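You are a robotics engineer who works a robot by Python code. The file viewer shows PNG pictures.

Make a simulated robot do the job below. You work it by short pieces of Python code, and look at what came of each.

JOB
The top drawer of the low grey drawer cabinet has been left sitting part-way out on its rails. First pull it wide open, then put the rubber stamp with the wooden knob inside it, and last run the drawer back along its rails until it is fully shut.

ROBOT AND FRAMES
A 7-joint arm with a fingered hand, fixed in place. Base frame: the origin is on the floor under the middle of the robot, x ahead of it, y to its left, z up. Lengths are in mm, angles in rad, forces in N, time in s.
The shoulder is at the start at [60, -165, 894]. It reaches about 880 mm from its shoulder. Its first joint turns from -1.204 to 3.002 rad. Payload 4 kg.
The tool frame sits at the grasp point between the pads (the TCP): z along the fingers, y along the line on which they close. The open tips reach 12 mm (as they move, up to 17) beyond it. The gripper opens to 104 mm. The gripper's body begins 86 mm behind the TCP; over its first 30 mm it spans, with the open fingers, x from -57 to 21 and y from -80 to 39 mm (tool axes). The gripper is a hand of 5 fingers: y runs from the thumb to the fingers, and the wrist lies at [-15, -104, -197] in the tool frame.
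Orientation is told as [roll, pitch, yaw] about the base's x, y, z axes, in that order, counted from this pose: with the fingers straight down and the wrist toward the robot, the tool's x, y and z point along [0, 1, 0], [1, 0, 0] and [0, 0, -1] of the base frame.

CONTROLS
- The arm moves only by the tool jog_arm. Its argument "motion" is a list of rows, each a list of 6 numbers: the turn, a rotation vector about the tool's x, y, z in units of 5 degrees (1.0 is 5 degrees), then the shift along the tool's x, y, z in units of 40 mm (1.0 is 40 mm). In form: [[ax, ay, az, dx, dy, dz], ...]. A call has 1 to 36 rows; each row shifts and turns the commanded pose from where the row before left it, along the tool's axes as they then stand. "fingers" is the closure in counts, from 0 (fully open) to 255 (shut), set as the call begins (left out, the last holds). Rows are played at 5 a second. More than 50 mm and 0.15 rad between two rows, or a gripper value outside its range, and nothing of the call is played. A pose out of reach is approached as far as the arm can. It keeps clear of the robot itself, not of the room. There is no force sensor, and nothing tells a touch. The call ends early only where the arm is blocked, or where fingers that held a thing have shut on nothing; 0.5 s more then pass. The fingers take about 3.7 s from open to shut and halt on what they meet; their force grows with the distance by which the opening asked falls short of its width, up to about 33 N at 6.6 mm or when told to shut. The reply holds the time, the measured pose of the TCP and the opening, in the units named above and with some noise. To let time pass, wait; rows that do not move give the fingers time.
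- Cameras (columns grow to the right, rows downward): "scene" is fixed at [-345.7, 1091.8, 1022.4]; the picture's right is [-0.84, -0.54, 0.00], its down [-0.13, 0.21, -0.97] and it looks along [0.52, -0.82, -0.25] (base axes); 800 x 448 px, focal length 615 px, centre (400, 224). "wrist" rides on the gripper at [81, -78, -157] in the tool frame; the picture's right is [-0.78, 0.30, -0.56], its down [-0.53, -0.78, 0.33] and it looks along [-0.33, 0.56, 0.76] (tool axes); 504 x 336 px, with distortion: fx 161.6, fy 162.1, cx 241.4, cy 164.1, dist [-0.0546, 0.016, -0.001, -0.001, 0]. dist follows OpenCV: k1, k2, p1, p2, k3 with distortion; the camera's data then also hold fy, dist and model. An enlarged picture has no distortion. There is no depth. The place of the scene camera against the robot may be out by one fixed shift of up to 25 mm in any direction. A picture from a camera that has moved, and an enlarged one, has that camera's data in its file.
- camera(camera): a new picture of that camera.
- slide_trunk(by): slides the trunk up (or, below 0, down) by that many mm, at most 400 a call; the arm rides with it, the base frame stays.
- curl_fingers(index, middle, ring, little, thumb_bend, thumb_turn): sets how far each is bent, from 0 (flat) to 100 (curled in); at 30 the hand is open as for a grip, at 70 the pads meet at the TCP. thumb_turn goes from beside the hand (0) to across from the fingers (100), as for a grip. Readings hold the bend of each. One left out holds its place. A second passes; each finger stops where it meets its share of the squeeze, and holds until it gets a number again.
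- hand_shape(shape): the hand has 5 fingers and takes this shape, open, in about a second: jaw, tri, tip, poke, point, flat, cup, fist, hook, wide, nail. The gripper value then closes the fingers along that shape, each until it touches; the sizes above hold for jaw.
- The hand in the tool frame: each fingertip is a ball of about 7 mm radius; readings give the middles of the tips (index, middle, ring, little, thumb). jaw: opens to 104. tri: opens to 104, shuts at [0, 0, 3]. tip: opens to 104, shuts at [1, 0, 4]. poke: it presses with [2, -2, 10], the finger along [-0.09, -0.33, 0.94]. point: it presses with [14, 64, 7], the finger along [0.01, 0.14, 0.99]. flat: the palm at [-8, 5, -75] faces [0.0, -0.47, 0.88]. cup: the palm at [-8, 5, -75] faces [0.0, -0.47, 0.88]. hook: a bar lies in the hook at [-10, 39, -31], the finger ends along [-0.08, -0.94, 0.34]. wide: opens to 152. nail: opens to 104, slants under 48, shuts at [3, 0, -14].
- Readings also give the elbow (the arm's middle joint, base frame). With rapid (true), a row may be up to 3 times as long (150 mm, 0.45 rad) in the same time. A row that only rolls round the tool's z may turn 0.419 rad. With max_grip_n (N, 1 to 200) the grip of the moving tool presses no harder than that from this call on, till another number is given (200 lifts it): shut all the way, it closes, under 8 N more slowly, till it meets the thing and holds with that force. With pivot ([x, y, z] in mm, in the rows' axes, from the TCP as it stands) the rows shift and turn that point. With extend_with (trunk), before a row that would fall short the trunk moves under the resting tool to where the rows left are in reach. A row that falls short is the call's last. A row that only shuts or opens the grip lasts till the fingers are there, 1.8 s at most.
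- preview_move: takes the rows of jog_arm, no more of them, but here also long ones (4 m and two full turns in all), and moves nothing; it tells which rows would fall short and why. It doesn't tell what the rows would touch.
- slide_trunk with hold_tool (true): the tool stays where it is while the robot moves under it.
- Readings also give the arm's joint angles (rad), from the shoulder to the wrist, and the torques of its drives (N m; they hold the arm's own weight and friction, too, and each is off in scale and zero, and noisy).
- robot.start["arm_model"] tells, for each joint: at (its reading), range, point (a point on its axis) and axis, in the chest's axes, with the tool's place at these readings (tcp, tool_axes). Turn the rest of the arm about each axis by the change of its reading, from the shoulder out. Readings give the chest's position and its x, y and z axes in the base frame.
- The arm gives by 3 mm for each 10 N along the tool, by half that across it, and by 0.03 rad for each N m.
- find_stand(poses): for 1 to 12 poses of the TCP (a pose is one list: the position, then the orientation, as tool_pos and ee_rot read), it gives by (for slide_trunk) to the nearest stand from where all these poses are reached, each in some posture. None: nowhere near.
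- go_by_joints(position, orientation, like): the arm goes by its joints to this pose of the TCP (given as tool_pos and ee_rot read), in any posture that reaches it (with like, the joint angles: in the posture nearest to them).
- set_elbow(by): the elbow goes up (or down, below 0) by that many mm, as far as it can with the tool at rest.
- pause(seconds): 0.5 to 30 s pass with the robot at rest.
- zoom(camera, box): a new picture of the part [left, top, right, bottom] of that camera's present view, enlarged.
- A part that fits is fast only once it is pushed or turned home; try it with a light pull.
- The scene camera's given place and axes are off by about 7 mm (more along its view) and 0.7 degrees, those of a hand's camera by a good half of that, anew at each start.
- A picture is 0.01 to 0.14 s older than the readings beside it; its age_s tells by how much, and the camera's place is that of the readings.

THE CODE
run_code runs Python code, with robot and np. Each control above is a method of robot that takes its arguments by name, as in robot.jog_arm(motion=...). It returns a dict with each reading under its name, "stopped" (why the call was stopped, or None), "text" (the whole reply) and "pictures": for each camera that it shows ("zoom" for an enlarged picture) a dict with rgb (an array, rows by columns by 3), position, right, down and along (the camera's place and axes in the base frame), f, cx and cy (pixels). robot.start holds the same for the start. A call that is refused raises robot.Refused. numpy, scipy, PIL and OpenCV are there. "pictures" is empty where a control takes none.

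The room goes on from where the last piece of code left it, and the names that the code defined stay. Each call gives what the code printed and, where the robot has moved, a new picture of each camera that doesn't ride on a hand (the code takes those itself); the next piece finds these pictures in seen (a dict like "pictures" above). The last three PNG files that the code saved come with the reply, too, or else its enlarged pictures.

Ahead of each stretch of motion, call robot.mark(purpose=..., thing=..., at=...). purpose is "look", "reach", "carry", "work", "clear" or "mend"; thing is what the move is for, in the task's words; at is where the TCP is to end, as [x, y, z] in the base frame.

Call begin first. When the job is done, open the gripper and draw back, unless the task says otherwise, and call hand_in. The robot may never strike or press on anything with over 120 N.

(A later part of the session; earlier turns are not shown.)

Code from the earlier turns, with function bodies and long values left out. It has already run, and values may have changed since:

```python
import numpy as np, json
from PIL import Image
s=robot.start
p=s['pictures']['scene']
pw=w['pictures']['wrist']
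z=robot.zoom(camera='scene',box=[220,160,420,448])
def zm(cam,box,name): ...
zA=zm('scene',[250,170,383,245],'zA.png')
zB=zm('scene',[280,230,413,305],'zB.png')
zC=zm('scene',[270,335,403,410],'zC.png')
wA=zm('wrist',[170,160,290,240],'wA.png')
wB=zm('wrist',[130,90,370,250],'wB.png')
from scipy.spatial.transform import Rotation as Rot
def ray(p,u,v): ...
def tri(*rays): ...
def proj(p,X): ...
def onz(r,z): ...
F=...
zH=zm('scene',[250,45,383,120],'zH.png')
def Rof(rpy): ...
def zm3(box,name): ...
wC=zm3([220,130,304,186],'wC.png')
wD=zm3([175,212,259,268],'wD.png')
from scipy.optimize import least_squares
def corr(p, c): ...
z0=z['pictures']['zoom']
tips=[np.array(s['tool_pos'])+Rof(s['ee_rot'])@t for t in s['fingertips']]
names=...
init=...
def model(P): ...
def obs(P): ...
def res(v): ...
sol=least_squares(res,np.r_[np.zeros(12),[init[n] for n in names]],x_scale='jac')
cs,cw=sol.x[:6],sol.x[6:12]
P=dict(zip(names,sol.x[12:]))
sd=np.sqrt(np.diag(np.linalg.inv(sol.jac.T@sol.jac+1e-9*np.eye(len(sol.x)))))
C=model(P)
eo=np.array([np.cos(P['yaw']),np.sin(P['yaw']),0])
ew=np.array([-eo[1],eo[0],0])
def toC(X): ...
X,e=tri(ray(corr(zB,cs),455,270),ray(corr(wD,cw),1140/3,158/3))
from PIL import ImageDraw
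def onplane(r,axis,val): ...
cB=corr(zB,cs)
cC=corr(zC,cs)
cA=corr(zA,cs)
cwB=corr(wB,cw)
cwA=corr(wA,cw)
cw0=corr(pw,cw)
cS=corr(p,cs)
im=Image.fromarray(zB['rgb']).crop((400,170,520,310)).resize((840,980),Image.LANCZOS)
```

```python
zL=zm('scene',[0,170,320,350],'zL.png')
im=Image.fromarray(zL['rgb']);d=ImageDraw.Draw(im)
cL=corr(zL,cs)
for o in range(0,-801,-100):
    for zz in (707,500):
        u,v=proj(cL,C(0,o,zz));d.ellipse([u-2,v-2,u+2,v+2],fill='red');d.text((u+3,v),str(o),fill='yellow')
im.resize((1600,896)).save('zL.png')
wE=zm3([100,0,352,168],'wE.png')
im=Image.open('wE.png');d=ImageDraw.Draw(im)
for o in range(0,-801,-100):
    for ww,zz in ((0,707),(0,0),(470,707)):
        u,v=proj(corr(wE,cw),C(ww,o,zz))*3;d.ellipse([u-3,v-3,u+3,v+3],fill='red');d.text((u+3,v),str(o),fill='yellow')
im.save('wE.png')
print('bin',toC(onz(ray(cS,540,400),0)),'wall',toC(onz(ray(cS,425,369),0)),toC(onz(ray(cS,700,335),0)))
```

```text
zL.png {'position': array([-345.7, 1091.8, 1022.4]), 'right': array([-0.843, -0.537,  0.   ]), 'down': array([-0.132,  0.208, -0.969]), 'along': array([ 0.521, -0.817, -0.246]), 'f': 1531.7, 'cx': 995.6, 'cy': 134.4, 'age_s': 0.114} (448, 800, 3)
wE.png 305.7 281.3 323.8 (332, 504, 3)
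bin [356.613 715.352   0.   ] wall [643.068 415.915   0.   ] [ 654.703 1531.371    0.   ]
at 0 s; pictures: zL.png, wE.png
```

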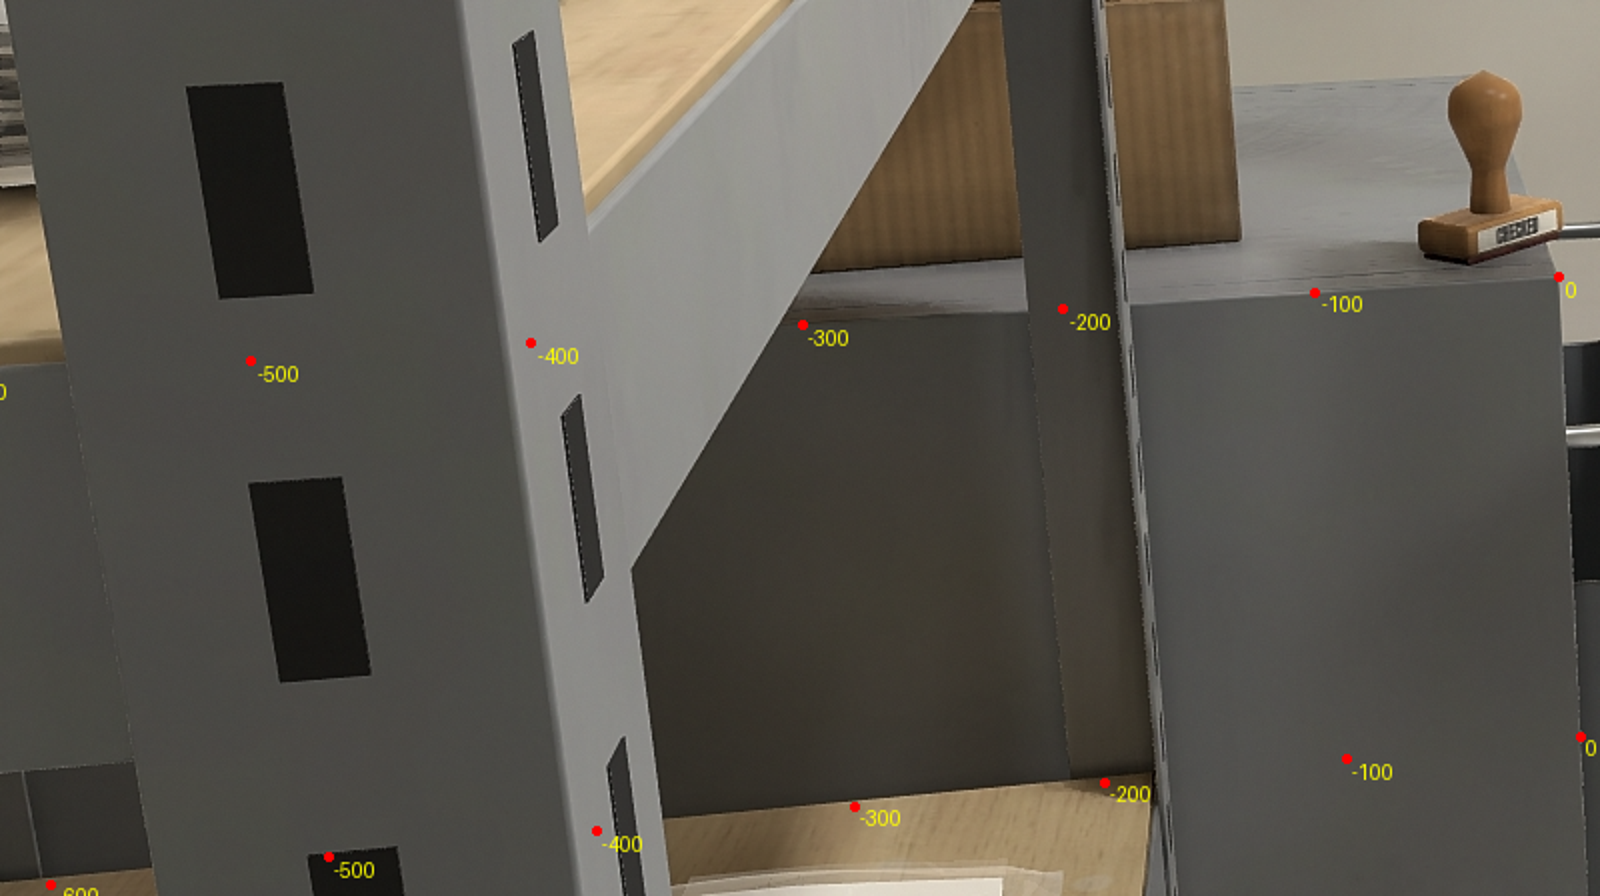

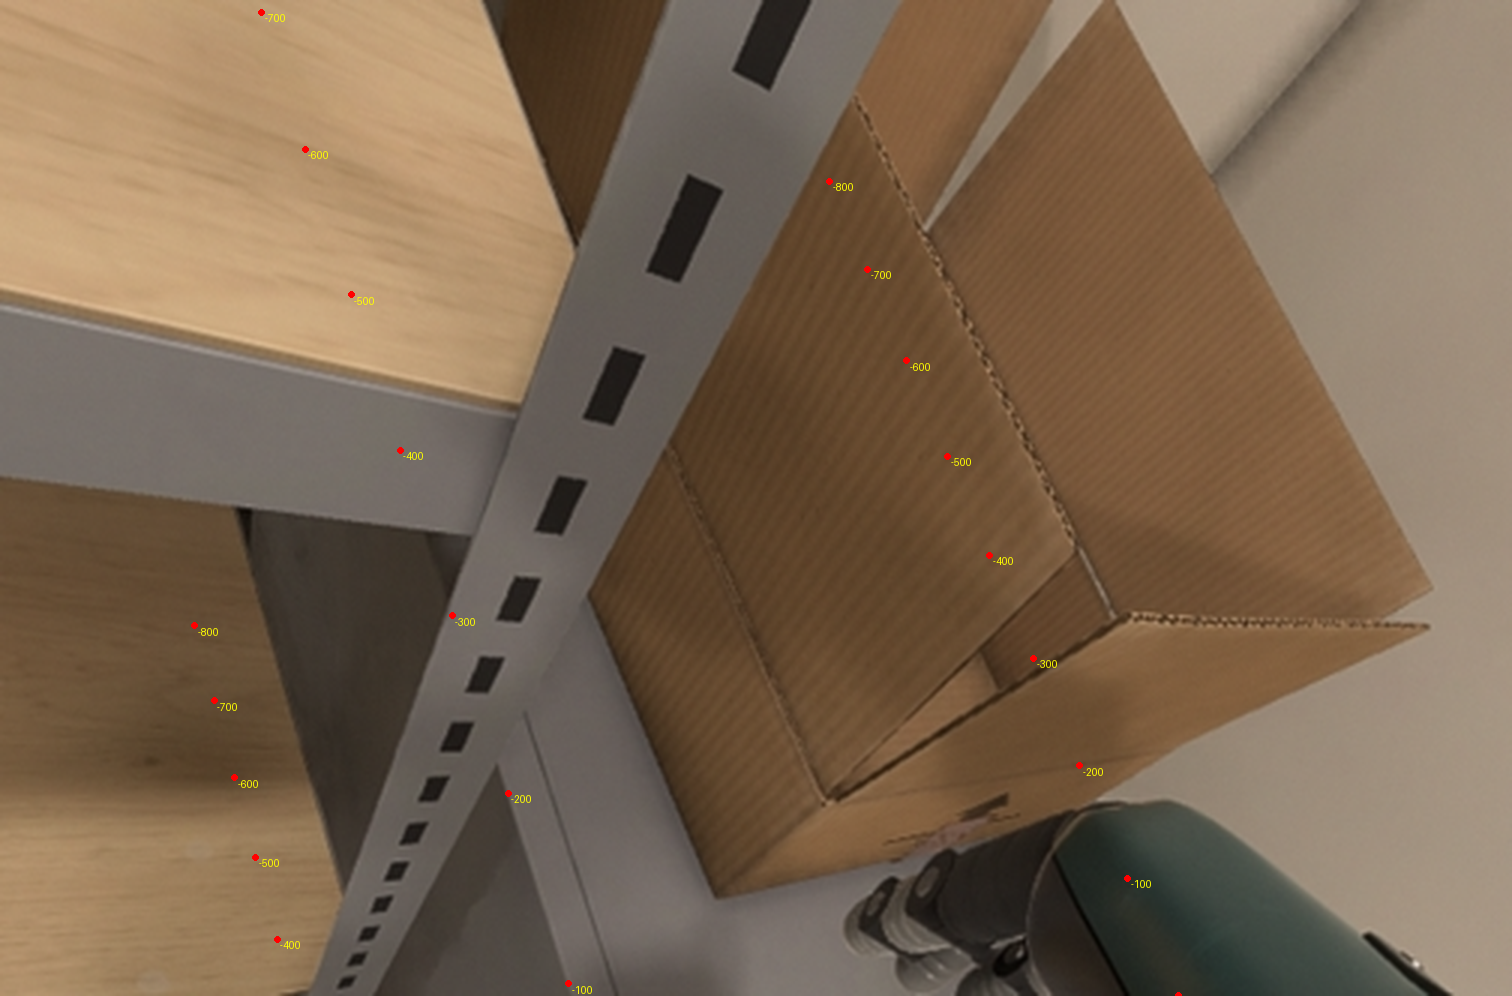

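```python
from scipy.interpolate import CubicSpline, PchipInterpolator
from scipy.spatial.transform import Slerp, RotationSpline
am=s['arm_model'];q0=np.array(am['at']);rng=np.array(am['range'])
AP=np.array(am['point']);AX=np.array(am['axis']);AX/=np.linalg.norm(AX,axis=1)[:,None]
chest=np.array(s['chest position']);CA=np.array(s['chest axes']).T
def fk(q,ch=None):
    ch=chest if ch is None else ch
    R=np.eye(3);t=np.zeros(3);pts=[];axs=[]
    for i in range(7):
        pts.append(R@AP[i]+t);axs.append(R@AX[i])
        Ri=Rot.from_rotvec(AX[i]*(q[i]-q0[i])).as_matrix()
        t=t+R@(AP[i]-Ri@AP[i]);R=R@Ri
    X=R@np.array(am['tcp'])+t;RT=R@np.array(am['tool_axes']).T
    return CA@X+ch,CA@RT,np.array(pts)@CA.T+ch,np.array(axs)@CA.T
def jac(q,ch=None):
    X,R,pts,axs=fk(q,ch)
    return np.vstack([np.cross(axs,X-pts).T/1000,axs.T])
def ikstep(q,X,R,ch=None):
    q=q.copy()
    for _ in range(30):
        x,r,_,_=fk(q,ch);e=np.r_[(X-x)/1000,Rot.from_matrix(R@r.T).as_rotvec()]
        if np.linalg.norm(e)<1e-5:break
        J=jac(q,ch);q+=J.T@np.linalg.solve(J@J.T+1e-5*np.eye(6),e);q=np.clip(q,rng[:,0],rng[:,1])
    return q,np.linalg.norm(e)
ez=np.array([0,0,1.])
def Rtool(yaw_deg,theta_deg,roll_deg=0):
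    # heading yaw; tool z theta below horizontal (90 = straight down)
    return Rof([np.radians(roll_deg),np.radians(theta_deg-90),np.radians(yaw_deg)])
YAW=np.degrees(P['yaw'])-180
def path(wps,vmax=36,wmax=0.11,acc=10,vend=3):
    Xs=np.array([w[0] for w in wps],float);Rs=Rot.from_matrix(np.array([w[1] for w in wps]))
    k=vmax/wmax
    dl=np.maximum(np.linalg.norm(np.diff(Xs,axis=0),axis=1),k*(Rs[:-1].inv()*Rs[1:]).magnitude())
    u=np.r_[0,np.cumsum(dl)]
    Xc=np.array([toC(x) for x in Xs])
    fx=PchipInterpolator(u,Xc) if len(wps)>2 else (lambda t: Xc[0]+np.outer(np.atleast_1d(t)/u[-1],Xc[1]-Xc[0]))
    rv=(Rs[0].inv()*Rs).as_rotvec()
    fr_=PchipInterpolator(u,rv)
    fr=lambda t: Rs[0]*Rot.from_rotvec(fr_(t))
    uu=np.linspace(0,u[-1],2001);xx=fx(uu);rr=fr(uu)
    ds=np.maximum(np.linalg.norm(np.diff(xx,axis=0),axis=1),k*(rr[:-1].inv()*rr[1:]).magnitude())
    ss=np.r_[0,np.cumsum(ds)];L=ss[-1]
    n=1
    while True:
        i=np.arange(n);v=np.minimum(np.minimum(vmax,acc*(i+0.8)),vend+acc*0.8*(n-1-i))
        if v.sum()>=L:break
        n+=1
    sc=np.cumsum(v)*L/v.sum();t=np.interp(sc,ss,uu)
    return [(C(*x),r) for x,r in zip(fx(t),fr(t).as_matrix())]
def rows(start,poses):
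    X,R=start;out=[]
    for x,r in poses:
        out.append([round(float(a),5) for a in np.r_[Rot.from_matrix(R.T@r).as_rotvec()/np.radians(5),R.T@(x-X)/40]]);X,R=x,r
    return out
def pose(r): return np.array(r['tool_pos']),Rof(r['ee_rot'])
def sim(q,poses,ch=None,every=3):
    for i,(x,r) in enumerate(poses):
        q,e=ikstep(q,x,r,ch)
        if i%every==0 or i==len(poses)-1:
            pts=fk(q,ch)[2];print(i,'tcp',toC(x).round(),'q',q.round(2),'elb',toC(pts[3]).round(),'wr',toC(pts[5]).round(),round(e,4))
    return q
cur=pose(s)
BAR=np.array([-10,39,-31.])
def hookpose(w,o,zz,th=38,yaw=0):
    R=Rtool(YAW+yaw,th);return C(w,o,zz)-R@BAR,R
print(toC(cur[0]))
wp=[cur,(C(60,170,800),Rtool(20,68)),hookpose(235,165,600)]
ps=path(wp);q=sim(np.array(s['joint angles']),ps)
pv=robot.preview_move(motion=rows(cur,ps));print(pv['text'])
print([ (ps[-1][0]+ps[-1][1]@t).round() for t in s['fingertips']])
p2=path([ps[-1],hookpose(235,120,523)]);q=sim(q,p2)
p3=[hookpose(235,o,523) for o in range(160,640,40)];q=sim(q,p3,every=1)
print(len(ps),len(p2),len(p3))
print(robot.preview_move(motion=rows(cur,ps+p2[-1:]+p3))['text'])
print('bin top',onplane(ray(cS,545,280),0,470),onplane(ray(cS,518,282),0,470))
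```

```text
[-64.568   9.53  951.5  ]
0 tcp [-61.  16. 948.] q [ 2.16  0.06 -1.36  1.69 -1.61  1.78 -1.53] elb [ 122.  298. 1087.] wr [-125.  102. 1144.] 0.0
3 tcp [-29.  78. 912.] q [ 2.12  0.29 -1.35  2.08 -1.68  1.73 -1.47] elb [ 176.  352. 1069.] wr [ -96.  185. 1096.] 0.0
6 tcp [ 20. 149. 853.] q [ 2.01  0.63 -1.39  2.51 -1.91  1.62 -1.48] elb [ 235.  442. 1018.] wr [ -46.  287. 1016.] 0.0
9 tcp [ 80. 170. 773.] q [ 1.7   1.1  -1.63  2.51 -2.57  1.24 -1.72] elb [250. 581. 914.] wr [ 80. 310. 911.] 0.2211
12 tcp [139. 169. 687.] q [ 0.16  1.14 -0.51  2.49 -2.86  0.64 -2.29] elb [167. 681. 748.] wr [108. 368. 785.] 0.0378
15 tcp [195. 167. 600.] q [-0.01  1.08 -0.5   2.06 -2.86 -0.06 -2.53] elb [142. 692. 724.] wr [193. 382. 660.] 0.0
18 tcp [223. 165. 553.] q [ 0.14  1.04 -0.71  1.77 -2.86 -0.4  -2.56] elb [153. 669. 715.] wr [238. 384. 593.] 0.0
19 tcp [225. 165. 550.] q [ 0.15  1.04 -0.72  1.75 -2.86 -0.42 -2.56] elb [154. 667. 714.] wr [240. 384. 589.] 0.0
would fall short: row 8, 9, 10, 11, 12, 13, 14, 15, 16, 17, 18, 19 (row 8: joint 4 at its end (1 is at the shoulder); short by 36.0 mm and 0.087 rad; another posture of the arm reaches the last pose; with extend_with the robot looks for a place from which the rows are in reach)
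fingertips at the last pose, as now bent (base frame): [[528.0, -114.0, 594.0], [541.0, -125.0, 594.0], [551.0, -139.0, 596.0], [550.0, -161.0, 607.0], [481.0, -170.0, 502.0]]
[array([ 529., -115.,  594.]), array([ 543., -125.,  594.]), array([ 552., -140.,  596.]), array([ 551., -162.,  606.]), array([ 482., -170.,  503.])]
0 tcp [225. 161. 545.] q [ 0.16  1.03 -0.74  1.74 -2.86 -0.42 -2.56] elb [154. 663. 710.] wr [240. 381. 584.] 0.0
3 tcp [225. 133. 495.] q [ 0.27  0.9  -0.87  1.55 -2.86 -0.48 -2.62] elb [153. 625. 680.] wr [240. 352. 535.] 0.0
6 tcp [225. 120. 473.] q [ 0.31  0.83 -0.91  1.46 -2.86 -0.52 -2.64] elb [152. 606. 667.] wr [240. 339. 512.] 0.0
0 tcp [225. 160. 473.] q [ 0.22  0.91 -0.87  1.51 -2.84 -0.57 -2.66] elb [148. 636. 681.] wr [240. 379. 512.] 0.0
1 tcp [225. 200. 473.] q [ 0.13  0.99 -0.83  1.54 -2.8  -0.63 -2.69] elb [144. 663. 698.] wr [240. 419. 512.] 0.0
2 tcp [225. 240. 473.] q [ 0.03  1.07 -0.8   1.56 -2.77 -0.71 -2.71] elb [141. 686. 716.] wr [240. 459. 512.] 0.0
3 tcp [225. 280. 473.] q [-0.06  1.14 -0.76  1.57 -2.72 -0.8  -2.74] elb [139. 705. 736.] wr [240. 499. 512.] 0.0
4 tcp [225. 320. 473.] q [-0.16  1.2  -0.74  1.56 -2.68 -0.9  -2.77] elb [137. 720. 757.] wr [240. 539. 512.] 0.0
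5 tcp [225. 360. 473.] q [-0.25  1.26 -0.73  1.53 -2.64 -1.01 -2.8 ] elb [138. 730. 776.] wr [240. 579. 512.] 0.0
6 tcp [225. 400. 473.] q [-0.33  1.31 -0.73  1.49 -2.6  -1.12 -2.83] elb [138. 737. 793.] wr [240. 619. 512.] 0.0
7 tcp [225. 440. 473.] q [-0.4   1.35 -0.73  1.44 -2.57 -1.24 -2.84] elb [139. 741. 805.] wr [240. 659. 512.] 0.0
8 tcp [225. 480. 473.] q [-0.46  1.37 -0.75  1.37 -2.55 -1.36 -2.85] elb [139. 744. 813.] wr [240. 699. 512.] 0.0
9 tcp [225. 520. 473.] q [-0.51  1.37 -0.76  1.28 -2.54 -1.48 -2.85] elb [136. 747. 816.] wr [240. 739. 512.] 0.0
10 tcp [225. 560. 473.] q [-0.55  1.36 -0.78  1.17 -2.54 -1.59 -2.83] elb [132. 750. 813.] wr [240. 779. 512.] 0.0
11 tcp [225. 600. 473.] q [-0.57  1.32 -0.79  1.04 -2.54 -1.71 -2.8 ] elb [124. 753. 804.] wr [240. 819. 512.] 0.0
20 7 12
would fall short: row 8, 9, 10, 11, 12, 13, 14, 15, 16, 17, 18, 19, 20, 21, 22, 23, 24, 25, 26, 27, 28, 29, 30, 31, 32, 33 (row 8: joint 4 at its end (1 is at the shoulder); short by 36.0 mm and 0.087 rad; another posture of the arm reaches the last pose; with extend_with the robot looks for a place from which the rows are in reach)
fingertips at the last pose, as now bent (base frame): [[221.0, -422.0, 517.0], [235.0, -433.0, 517.0], [244.0, -447.0, 519.0], [244.0, -469.0, 529.0], [174.0, -478.0, 425.0]]
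bin top [470.    768.095 357.913] [470.    675.08  359.383]
at 0 s; pictures: scene
```

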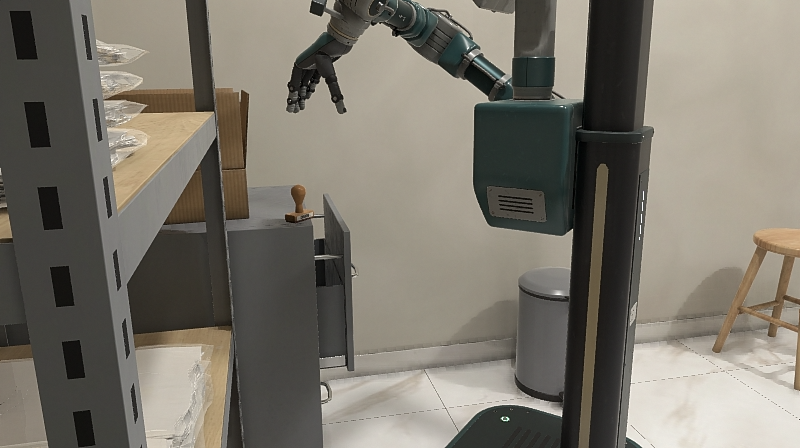

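```python
for wp in ([cur,(C(120,70,880),Rtool(28,86)),(C(222,160,730),Rtool(45,70)),hookpose(235,150,590)],):
    ps=path(wp);q=sim(np.array(s['joint angles']),ps,every=2)
    pv=robot.preview_move(motion=rows(cur,ps));print(pv['text'])
    p2=path([ps[-1],hookpose(235,120,523)]);q=sim(q,p2)
    p3=[hookpose(235,o,523) for o in range(160,640,40)];q=sim(q,p3,every=2)
    print(len(ps),len(p2),len(p3))
    print(robot.preview_move(motion=rows(cur,ps+p2[-1:]+p3))['text'])
```

```text
0 tcp [-57.  11. 950.] q [ 2.16  0.07 -1.36  1.67 -1.61  1.77 -1.57] elb [ 123.  298. 1085.] wr [-118.   97. 1148.] 0.0
2 tcp [-13.  21. 941.] q [ 2.1   0.21 -1.35  1.76 -1.65  1.7  -1.72] elb [ 163.  327. 1065.] wr [ -65.  114. 1138.] 0.0
4 tcp [ 52.  40. 919.] q [ 1.99  0.43 -1.34  1.87 -1.7   1.57 -1.98] elb [ 214.  380. 1026.] wr [  15.  145. 1113.] 0.0
6 tcp [110.  65. 887.] q [ 1.87  0.66 -1.33  1.97 -1.73  1.41 -2.25] elb [247. 441. 980.] wr [  88.  180. 1077.] 0.0
8 tcp [159.  98. 846.] q [ 1.73  0.89 -1.32  2.05 -1.74  1.22 -2.51] elb [259. 512. 935.] wr [ 150.  226. 1030.] 0.0
10 tcp [198. 135. 799.] q [ 1.57  1.12 -1.31  2.11 -1.7   0.98 -2.8 ] elb [250. 587. 898.] wr [202. 278. 971.] 0.0
12 tcp [221. 160. 737.] q [ 1.41  1.29 -1.4   2.12 -1.66  0.63 -3.  ] elb [228. 643. 878.] wr [236. 323. 890.] 0.0725
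14 tcp [224. 159. 666.] q [ 1.67  1.31 -2.04  2.09 -1.87  0.08 -3.  ] elb [225. 649. 895.] wr [240. 347. 786.] 0.001
16 tcp [225. 156. 596.] q [ 0.88  1.26 -1.46  1.93 -2.15 -0.24 -2.99] elb [214. 651. 816.] wr [241. 365. 674.] 0.0
18 tcp [225. 151. 553.] q [ 0.64  1.15 -1.34  1.77 -2.26 -0.47 -3.  ] elb [204. 640. 770.] wr [241. 369. 601.] 0.0014
20 tcp [225. 150. 540.] q [ 0.59  1.11 -1.32  1.71 -2.28 -0.54 -3.  ] elb [201. 634. 756.] wr [240. 369. 579.] 0.0001
every row is in reach
fingertips at the last pose, as now bent (base frame): [[539.0, -103.0, 584.0], [552.0, -114.0, 584.0], [562.0, -128.0, 587.0], [561.0, -150.0, 597.0], [492.0, -159.0, 492.0]]
0 tcp [225. 147. 534.] q [ 0.59  1.09 -1.33  1.69 -2.29 -0.55 -3.  ] elb [200. 630. 752.] wr [240. 366. 573.] 0.0
3 tcp [225. 124. 484.] q [ 0.59  0.95 -1.36  1.5  -2.34 -0.61 -2.99] elb [196. 595. 718.] wr [240. 344. 523.] 0.0
5 tcp [225. 120. 473.] q [ 0.59  0.92 -1.37  1.46 -2.35 -0.63 -2.98] elb [194. 587. 711.] wr [240. 339. 512.] 0.0
0 tcp [225. 160. 473.] q [ 0.55  1.   -1.38  1.51 -2.35 -0.68 -2.98] elb [192. 615. 725.] wr [240. 379. 512.] 0.0
2 tcp [225. 240. 473.] q [ 0.46  1.16 -1.4   1.56 -2.36 -0.83 -2.98] elb [186. 660. 757.] wr [240. 459. 512.] 0.0
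4 tcp [225. 320. 473.] q [ 0.36  1.29 -1.44  1.56 -2.38 -1.01 -2.97] elb [179. 691. 788.] wr [240. 539. 512.] 0.0
6 tcp [225. 400. 473.] q [ 0.27  1.38 -1.48  1.49 -2.39 -1.22 -2.96] elb [172. 710. 812.] wr [240. 619. 512.] 0.0
8 tcp [225. 480. 473.] q [ 0.18  1.42 -1.54  1.37 -2.38 -1.44 -2.95] elb [167. 721. 824.] wr [240. 699. 512.] 0.0
10 tcp [225. 560. 473.] q [ 0.08  1.41 -1.59  1.17 -2.35 -1.68 -2.93] elb [160. 725. 818.] wr [240. 779. 512.] 0.0
11 tcp [225. 600. 473.] q [ 0.03  1.38 -1.62  1.04 -2.32 -1.8  -2.91] elb [156. 727. 807.] wr [240. 819. 512.] 0.0
21 6 12
every row is in reach
fingertips at the last pose, as now bent (base frame): [[222.0, -422.0, 517.0], [235.0, -433.0, 517.0], [245.0, -447.0, 520.0], [244.0, -469.0, 530.0], [175.0, -478.0, 425.0]]
at 0 s; pictures: scene
```

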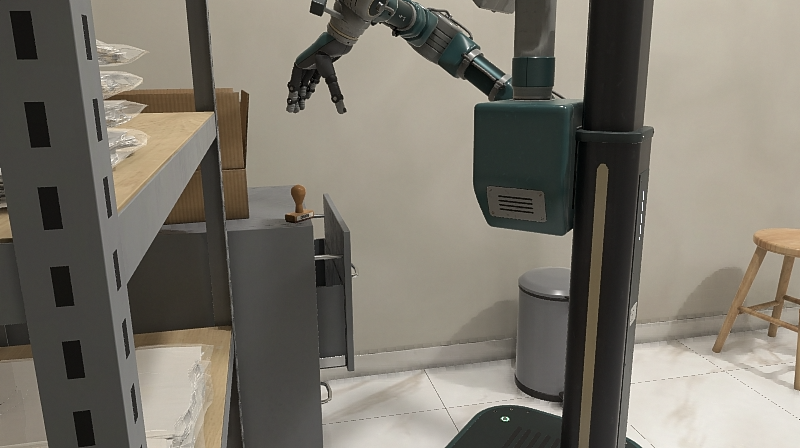

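```python
robot.mark(purpose='reach',thing='handle of the top drawer',at=[float(a) for a in hookpose(235,120,523)[0].round()])
r=robot.hand_shape(shape='hook');print(r['text'])
zH2=zm('scene',[250,35,383,110],'zH2.png')
w1=robot.camera(camera='wrist')['pictures']['wrist'];Image.fromarray(w1['rgb']).resize((1512,1008),Image.LANCZOS).save('w1.png')
X,R=pose(r)
im=Image.open('zH2.png');d=ImageDraw.Draw(im)
for t in list(r['fingertips'])+[BAR+[20,0,0]]:
    u,v=proj(corr(zH2,cs),X+R@t);d.ellipse([u-3,v-3,u+3,v+3],fill='red')
im.resize((1600,896),Image.LANCZOS).save('zH2.png')
```

```text
time_s: 1.6
tool_pos: [410.6, 168.7, 951.3]
ee_rot: [0.002, 0.002, -0.001]
grip_width: 39.7
shape: hook
bend: [58.0, 51.0, 53.0, 63.0, 33.0, 11.0]
fingertips: [[7.8, 33.9, -16.0], [-9.9, 38.5, -9.3], [-29.7, 34.0, -13.5], [-46.8, 23.8, -27.2], [50.0, 50.1, -43.5]]
joint angles: [2.169, 0.04, -1.354, 1.658, -1.599, 1.787, -1.531]
joint torques: [13.91, 4.84, 5.95, -2.54, -0.71, 0.05, 0.05]
elbow: [340.4, -159.2, 1089.8]
trunk travel left (down, up): [-389.0, 521.0]
chest position: [1.4, -0.2, 893.0]
chest axes: [[1.0, 0.0, -0.0023], [0.0, 1.0, 0.0005], [0.0023, -0.0005, 1.0]]
zH2.png {'position': array([-345.7, 1091.8, 1022.4]), 'right': array([-0.843, -0.537,  0.   ]), 'down': array([-0.132,  0.208, -0.969]), 'along': array([ 0.521, -0.817, -0.246]), 'f': 3676.2, 'cx': 898.8, 'cy': 1129.0, 'age_s': 0.052} (448, 800, 3)
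at 2 s; pictures: scene, w1.png, zH2.png
```

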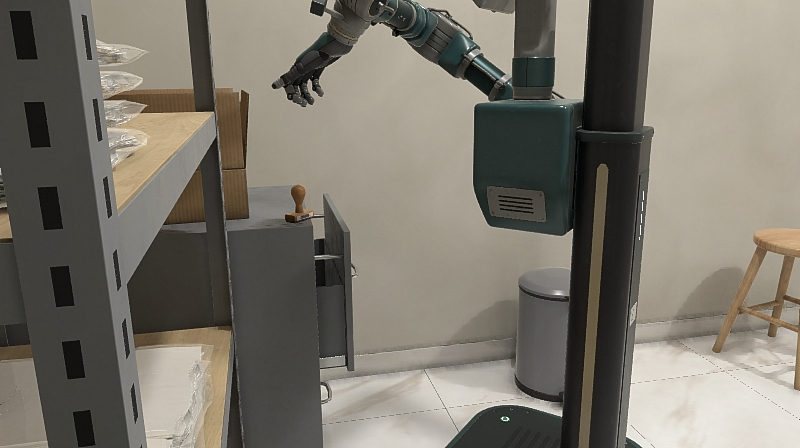

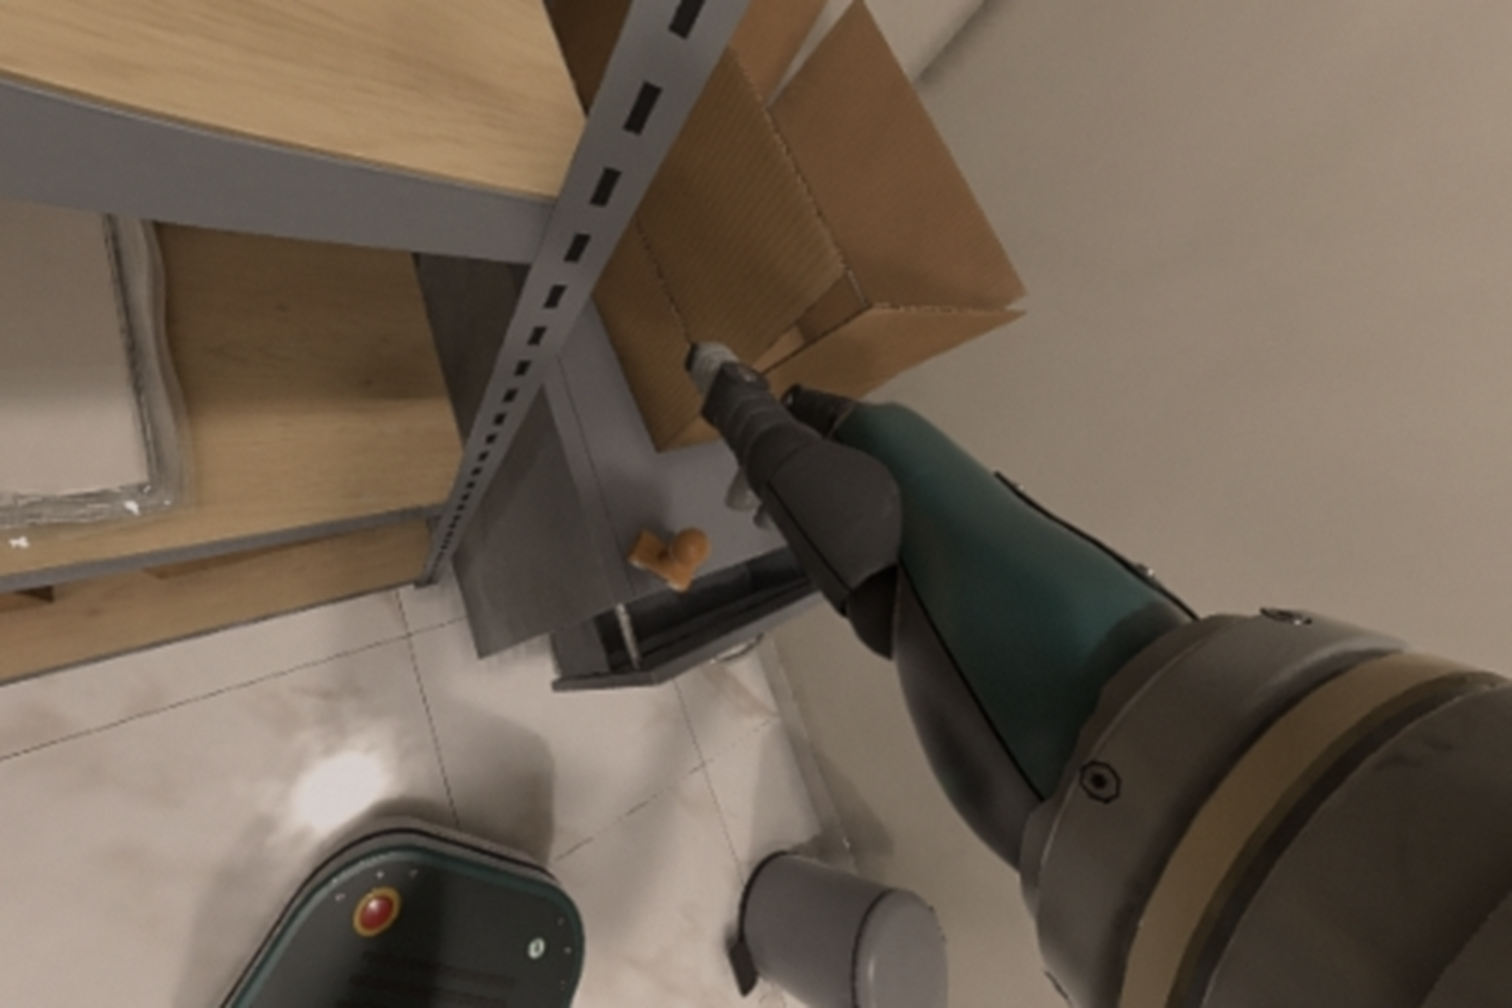

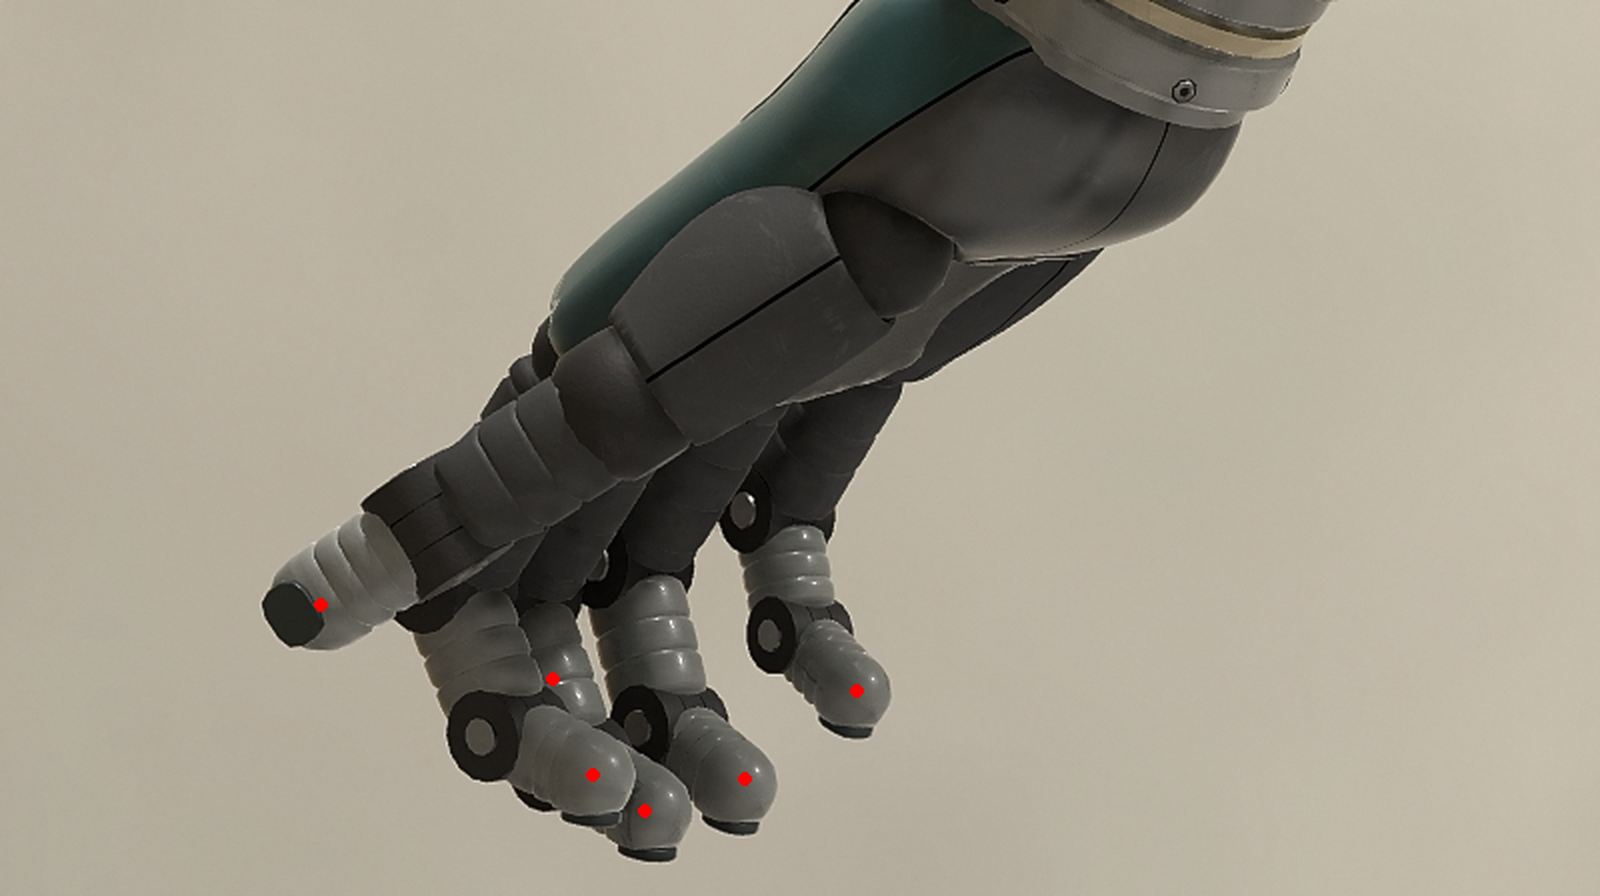

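```python
wF=zm3([206,188,290,244],'wF.png')
cF=corr(wF,cw)
im=Image.open('wF.png');d=ImageDraw.Draw(im)
for ww,o in ((180,102),(202,119),(235,123.5),(268,119),(290,102)):
    u,v=proj(cF,C(ww,o,526))*3;d.ellipse([u-3,v-3,u+3,v+3],fill='red');print(u,v)
im.save('wF.png')
cH=corr(zH2,cs)
def ontoolx(ry,x):
    o,d=ry;o=R.T@(o-X);d=R.T@d;return o+d*(x-o[0])/d[0]
for n,u,v,x in (('idx DIP',480,735,16.5),('idx PIP',428,585,19),('mid DIP',545,766,-2),('ring DIP',638,727,-22),('ring PIP',598,563,-21),('lit DIP',770,635,-41),('lit PIP',743,511,-39)):
    print(n,ontoolx(ray(cH,u/2,v/2),x))
```

```text
wF.png 934.2 212.3 -138.0 (332, 504, 3)
527.7033928242952 543.164512203721
624.5051099866046 577.7877447427701
733.7207378035262 542.5432931963089
824.0679812369796 474.2311562876507
861.9915746548454 377.8818939652542
idx DIP [ 16.5    49.282 -22.348]
idx PIP [ 19.     56.319 -45.675]
mid DIP [ -2.     52.451 -16.613]
ring DIP [-22.     49.775 -22.009]
ring PIP [-21.     55.785 -48.158]
lit DIP [-41.     36.967 -36.224]
lit PIP [-39.     39.872 -56.083]
at 2 s; pictures: wF.png
```

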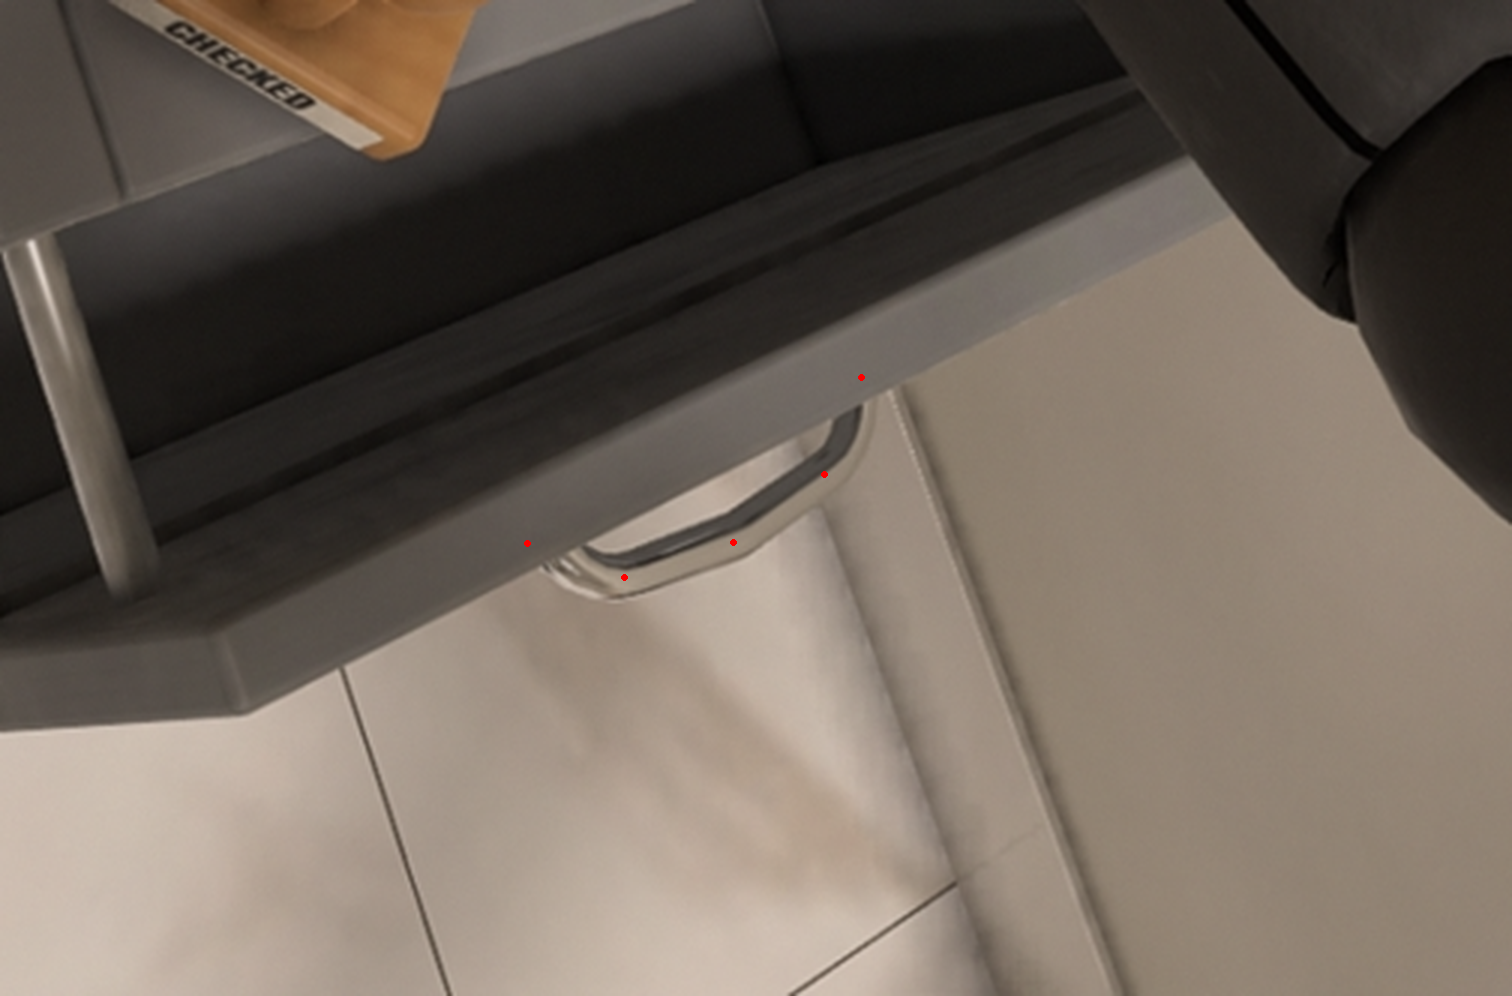

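```python
r=robot.curl_fingers(little=100);print(r['text'])
TH=33;HW=236.5;HZ=526
wp=[cur,(C(120,70,880),Rtool(28,86)),(C(222,165,730),Rtool(42,66)),hookpose(HW,124,572,TH)]
ps=path(wp,vmax=34,wmax=0.10);q=sim(np.array(r['joint angles']),ps,every=2)
p2=path([ps[-1],hookpose(HW,113,527,TH)]);q=sim(q,p2)
p3=[hookpose(HW,o,527,TH) for o in range(160,640,45)];q=sim(q,p3,every=2)
print(len(ps),len(p2),len(p3))
print(robot.preview_move(motion=rows(cur,ps+p2[-1:]+p3))['text'])
```

```text
time_s: 3.6
tool_pos: [409.1, 169.4, 951.2]
ee_rot: [0.002, 0.002, -0.001]
grip_width: 35.9
shape: fingers
bend: [59.0, 53.0, 58.0, 100.0, 76.0, 13.0]
fingertips: [[8.5, 32.7, -17.0], [-10.5, 37.6, -9.7], [-28.6, 31.1, -16.1], [-37.6, -10.0, -67.2], [49.4, 48.8, -42.3]]
joint angles: [2.171, 0.038, -1.353, 1.656, -1.597, 1.789, -1.531]
joint torques: [14.2, 4.67, 6.41, -2.85, -0.69, 0.23, 0.08]
elbow: [337.6, -159.7, 1089.5]
trunk travel left (down, up): [-389.0, 521.0]
chest position: [1.4, -0.1, 893.0]
chest axes: [[1.0, 0.0, -0.0022], [0.0, 1.0, 0.0005], [0.0022, -0.0005, 1.0]]
0 tcp [-57.  11. 950.] q [ 2.16  0.07 -1.36  1.67 -1.61  1.77 -1.57] elb [ 123.  298. 1085.] wr [-119.   96. 1148.] 0.0
2 tcp [-15.  20. 942.] q [ 2.1   0.21 -1.35  1.75 -1.65  1.7  -1.72] elb [ 162.  326. 1066.] wr [ -66.  113. 1138.] 0.0
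4 tcp [ 45.  38. 922.] q [ 2.    0.41 -1.34  1.86 -1.7   1.58 -1.96] elb [ 210.  374. 1029.] wr [   8.  141. 1116.] 0.0
6 tcp [100.  60. 893.] q [ 1.89  0.62 -1.33  1.95 -1.73  1.44 -2.2 ] elb [243. 429. 988.] wr [  76.  173. 1085.] 0.0
8 tcp [147.  89. 858.] q [ 1.77  0.83 -1.32  2.04 -1.75  1.28 -2.42] elb [258. 493. 946.] wr [ 133.  214. 1043.] 0.0
10 tcp [184. 125. 817.] q [ 1.63  1.06 -1.31  2.12 -1.77  1.06 -2.63] elb [254. 567. 908.] wr [179. 267. 990.] 0.0
12 tcp [213. 156. 768.] q [ 1.45  1.27 -1.34  2.17 -1.76  0.74 -2.87] elb [231. 636. 883.] wr [216. 318. 922.] 0.0
14 tcp [223. 165. 704.] q [ 1.25  1.37 -1.43  2.17 -1.89  0.34 -2.95] elb [214. 667. 868.] wr [229. 349. 830.] 0.0
16 tcp [225. 158. 639.] q [ 0.74  1.31 -1.16  2.06 -2.38  0.01 -2.7 ] elb [205. 669. 820.] wr [233. 362. 731.] 0.0
18 tcp [226. 142. 576.] q [ 0.4   1.12 -0.96  1.84 -2.53 -0.27 -2.77] elb [185. 653. 746.] wr [238. 359. 629.] 0.0
20 tcp [226. 125. 535.] q [ 0.38  0.97 -1.    1.63 -2.59 -0.49 -2.8 ] elb [174. 626. 706.] wr [241. 347. 562.] 0.0
22 tcp [227. 119. 522.] q [ 0.38  0.92 -1.01  1.56 -2.61 -0.56 -2.8 ] elb [171. 615. 694.] wr [242. 342. 542.] 0.0
0 tcp [227. 118. 516.] q [ 0.38  0.91 -1.02  1.53 -2.62 -0.57 -2.8 ] elb [170. 611. 691.] wr [242. 340. 536.] 0.0
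3 tcp [226. 109. 480.] q [ 0.4   0.83 -1.06  1.39 -2.66 -0.64 -2.8 ] elb [163. 590. 672.] wr [242. 331. 500.] 0.0
4 tcp [226. 108. 477.] q [ 0.4   0.82 -1.06  1.38 -2.66 -0.65 -2.8 ] elb [163. 588. 671.] wr [242. 331. 497.] 0.0
0 tcp [226. 155. 477.] q [ 0.32  0.92 -1.04  1.44 -2.64 -0.71 -2.81] elb [161. 623. 687.] wr [242. 378. 497.] 0.0
2 tcp [226. 245. 477.] q [ 0.15  1.09 -1.    1.51 -2.59 -0.87 -2.84] elb [156. 676. 725.] wr [242. 468. 497.] 0.0
4 tcp [226. 335. 477.] q [-0.    1.23 -1.    1.49 -2.54 -1.09 -2.87] elb [152. 710. 765.] wr [242. 558. 497.] 0.0
6 tcp [227. 425. 477.] q [-0.14  1.33 -1.03  1.4  -2.5  -1.34 -2.88] elb [150. 727. 794.] wr [242. 648. 497.] 0.0
8 tcp [227. 515. 477.] q [-0.25  1.35 -1.07  1.22 -2.47 -1.59 -2.87] elb [144. 736. 803.] wr [242. 738. 497.] 0.0
10 tcp [227. 605. 477.] q [-0.33  1.29 -1.1   0.93 -2.45 -1.86 -2.81] elb [130. 741. 785.] wr [242. 828. 497.] 0.0
23 5 11
every row is in reach
fingertips at the last pose, as now bent (base frame): [[193.0, -450.0, 514.0], [211.0, -457.0, 514.0], [218.0, -475.0, 512.0], [179.0, -529.0, 506.0], [155.0, -430.0, 541.0]]
at 4 s; pictures: scene
```

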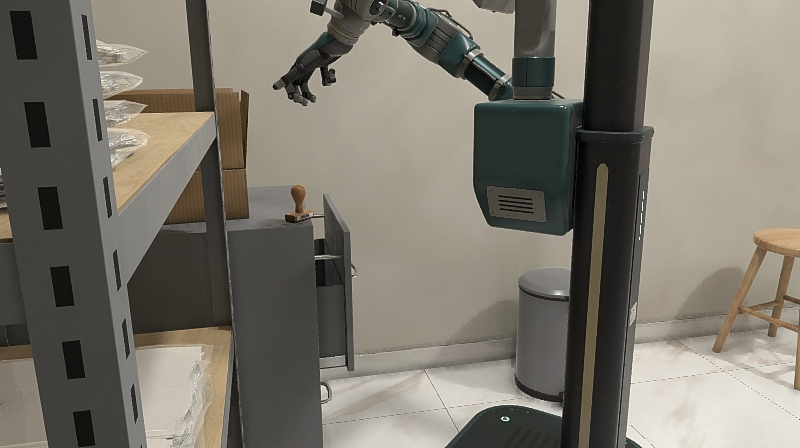

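```python
log=[]
def go(poses,**kw):
    global cur,r
    r=robot.jog_arm(motion=rows(cur,poses),**kw);cur=poses[-1];log.append((cur,r))
    X,R=pose(r)
    print(r['text']);print('stopped',r['stopped'],'| cmd',toC(cur[0]).round(1),'meas',toC(X).round(1),'rot err',Rot.from_matrix(cur[1].T@R).as_rotvec().round(3))
    return r
def wpic(name):
    w=robot.camera(camera='wrist')['pictures']['wrist'];Image.fromarray(w['rgb']).resize((1512,1008),Image.LANCZOS).save(name);return w
def dots(name,cam,pts,k=1,col='red'):
    im=Image.open(name);d=ImageDraw.Draw(im)
    for X in pts:
        u,v=proj(cam,X)*k;d.ellipse([u-3,v-3,u+3,v+3],fill=col)
    im.save(name)
def handle(face): return [C(HW+a,face+b,HZ) for a,b in ((-54,0),(-52,22),(-33,37),(0,41),(33,37),(52,22),(54,0))]
wp=[cur,(C(120,70,880),Rtool(28,86)),(C(222,165,730),Rtool(42,66)),hookpose(HW,127,572,TH)]
ps=path(wp,vmax=34,wmax=0.10)
go(ps)
w2=wpic('w2.png')
w2z=zm3([160,130,328,242],'w2z.png');dots('w2z.png',corr(w2z,cw),handle(80.7),3)
zS=zm('scene',[300,205,480,306],'zS.png')
X,R=pose(r);dots('zS.png',corr(zS,cs),[X+R@t for t in r['fingertips']])
```

```text
time_s: 8.7
tool_pos: [535.1, -115.8, 522.6]
ee_rot: [0.006, -0.995, 0.779]
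grip_width: 35.9
shape: fingers
bend: [59.0, 53.0, 58.0, 100.0, 76.0, 13.0]
fingertips: [[8.5, 32.7, -17.0], [-10.5, 37.6, -9.7], [-28.6, 31.1, -16.1], [-37.6, -10.0, -67.2], [49.4, 48.8, -42.3]]
joint angles: [0.349, 0.927, -0.983, 1.574, -2.625, -0.552, -2.805]
joint torques: [9.62, 9.9, 6.67, 4.18, 0.45, -1.04, 0.02]
elbow: [146.2, -429.9, 693.6]
joints allow a turn about the tool's z of: [1.222, -0.698]
trunk travel left (down, up): [-389.0, 521.0]
chest position: [0.7, -2.2, 894.2]
chest axes: [[1.0, 0.0, -0.0017], [0.0, 1.0, 0.003], [0.0017, -0.003, 1.0]]
stopped None | cmd [226.5 122.2 522.4] meas [224.2 123.5 522.6] rot err [-0.    -0.001  0.004]
w2z.png 468.5 243.4 99.9 (332, 504, 3)
zS.png {'position': array([-345.7, 1091.8, 1022.4]), 'right': array([-0.843, -0.537,  0.   ]), 'down': array([-0.132,  0.208, -0.969]), 'along': array([ 0.521, -0.817, -0.246]), 'f': 2729.9, 'cx': 444.4, 'cy': 84.3, 'age_s': 0.062} (448, 800, 3)
at 9 s; pictures: scene, w2.png, w2z.png, zS.png
```

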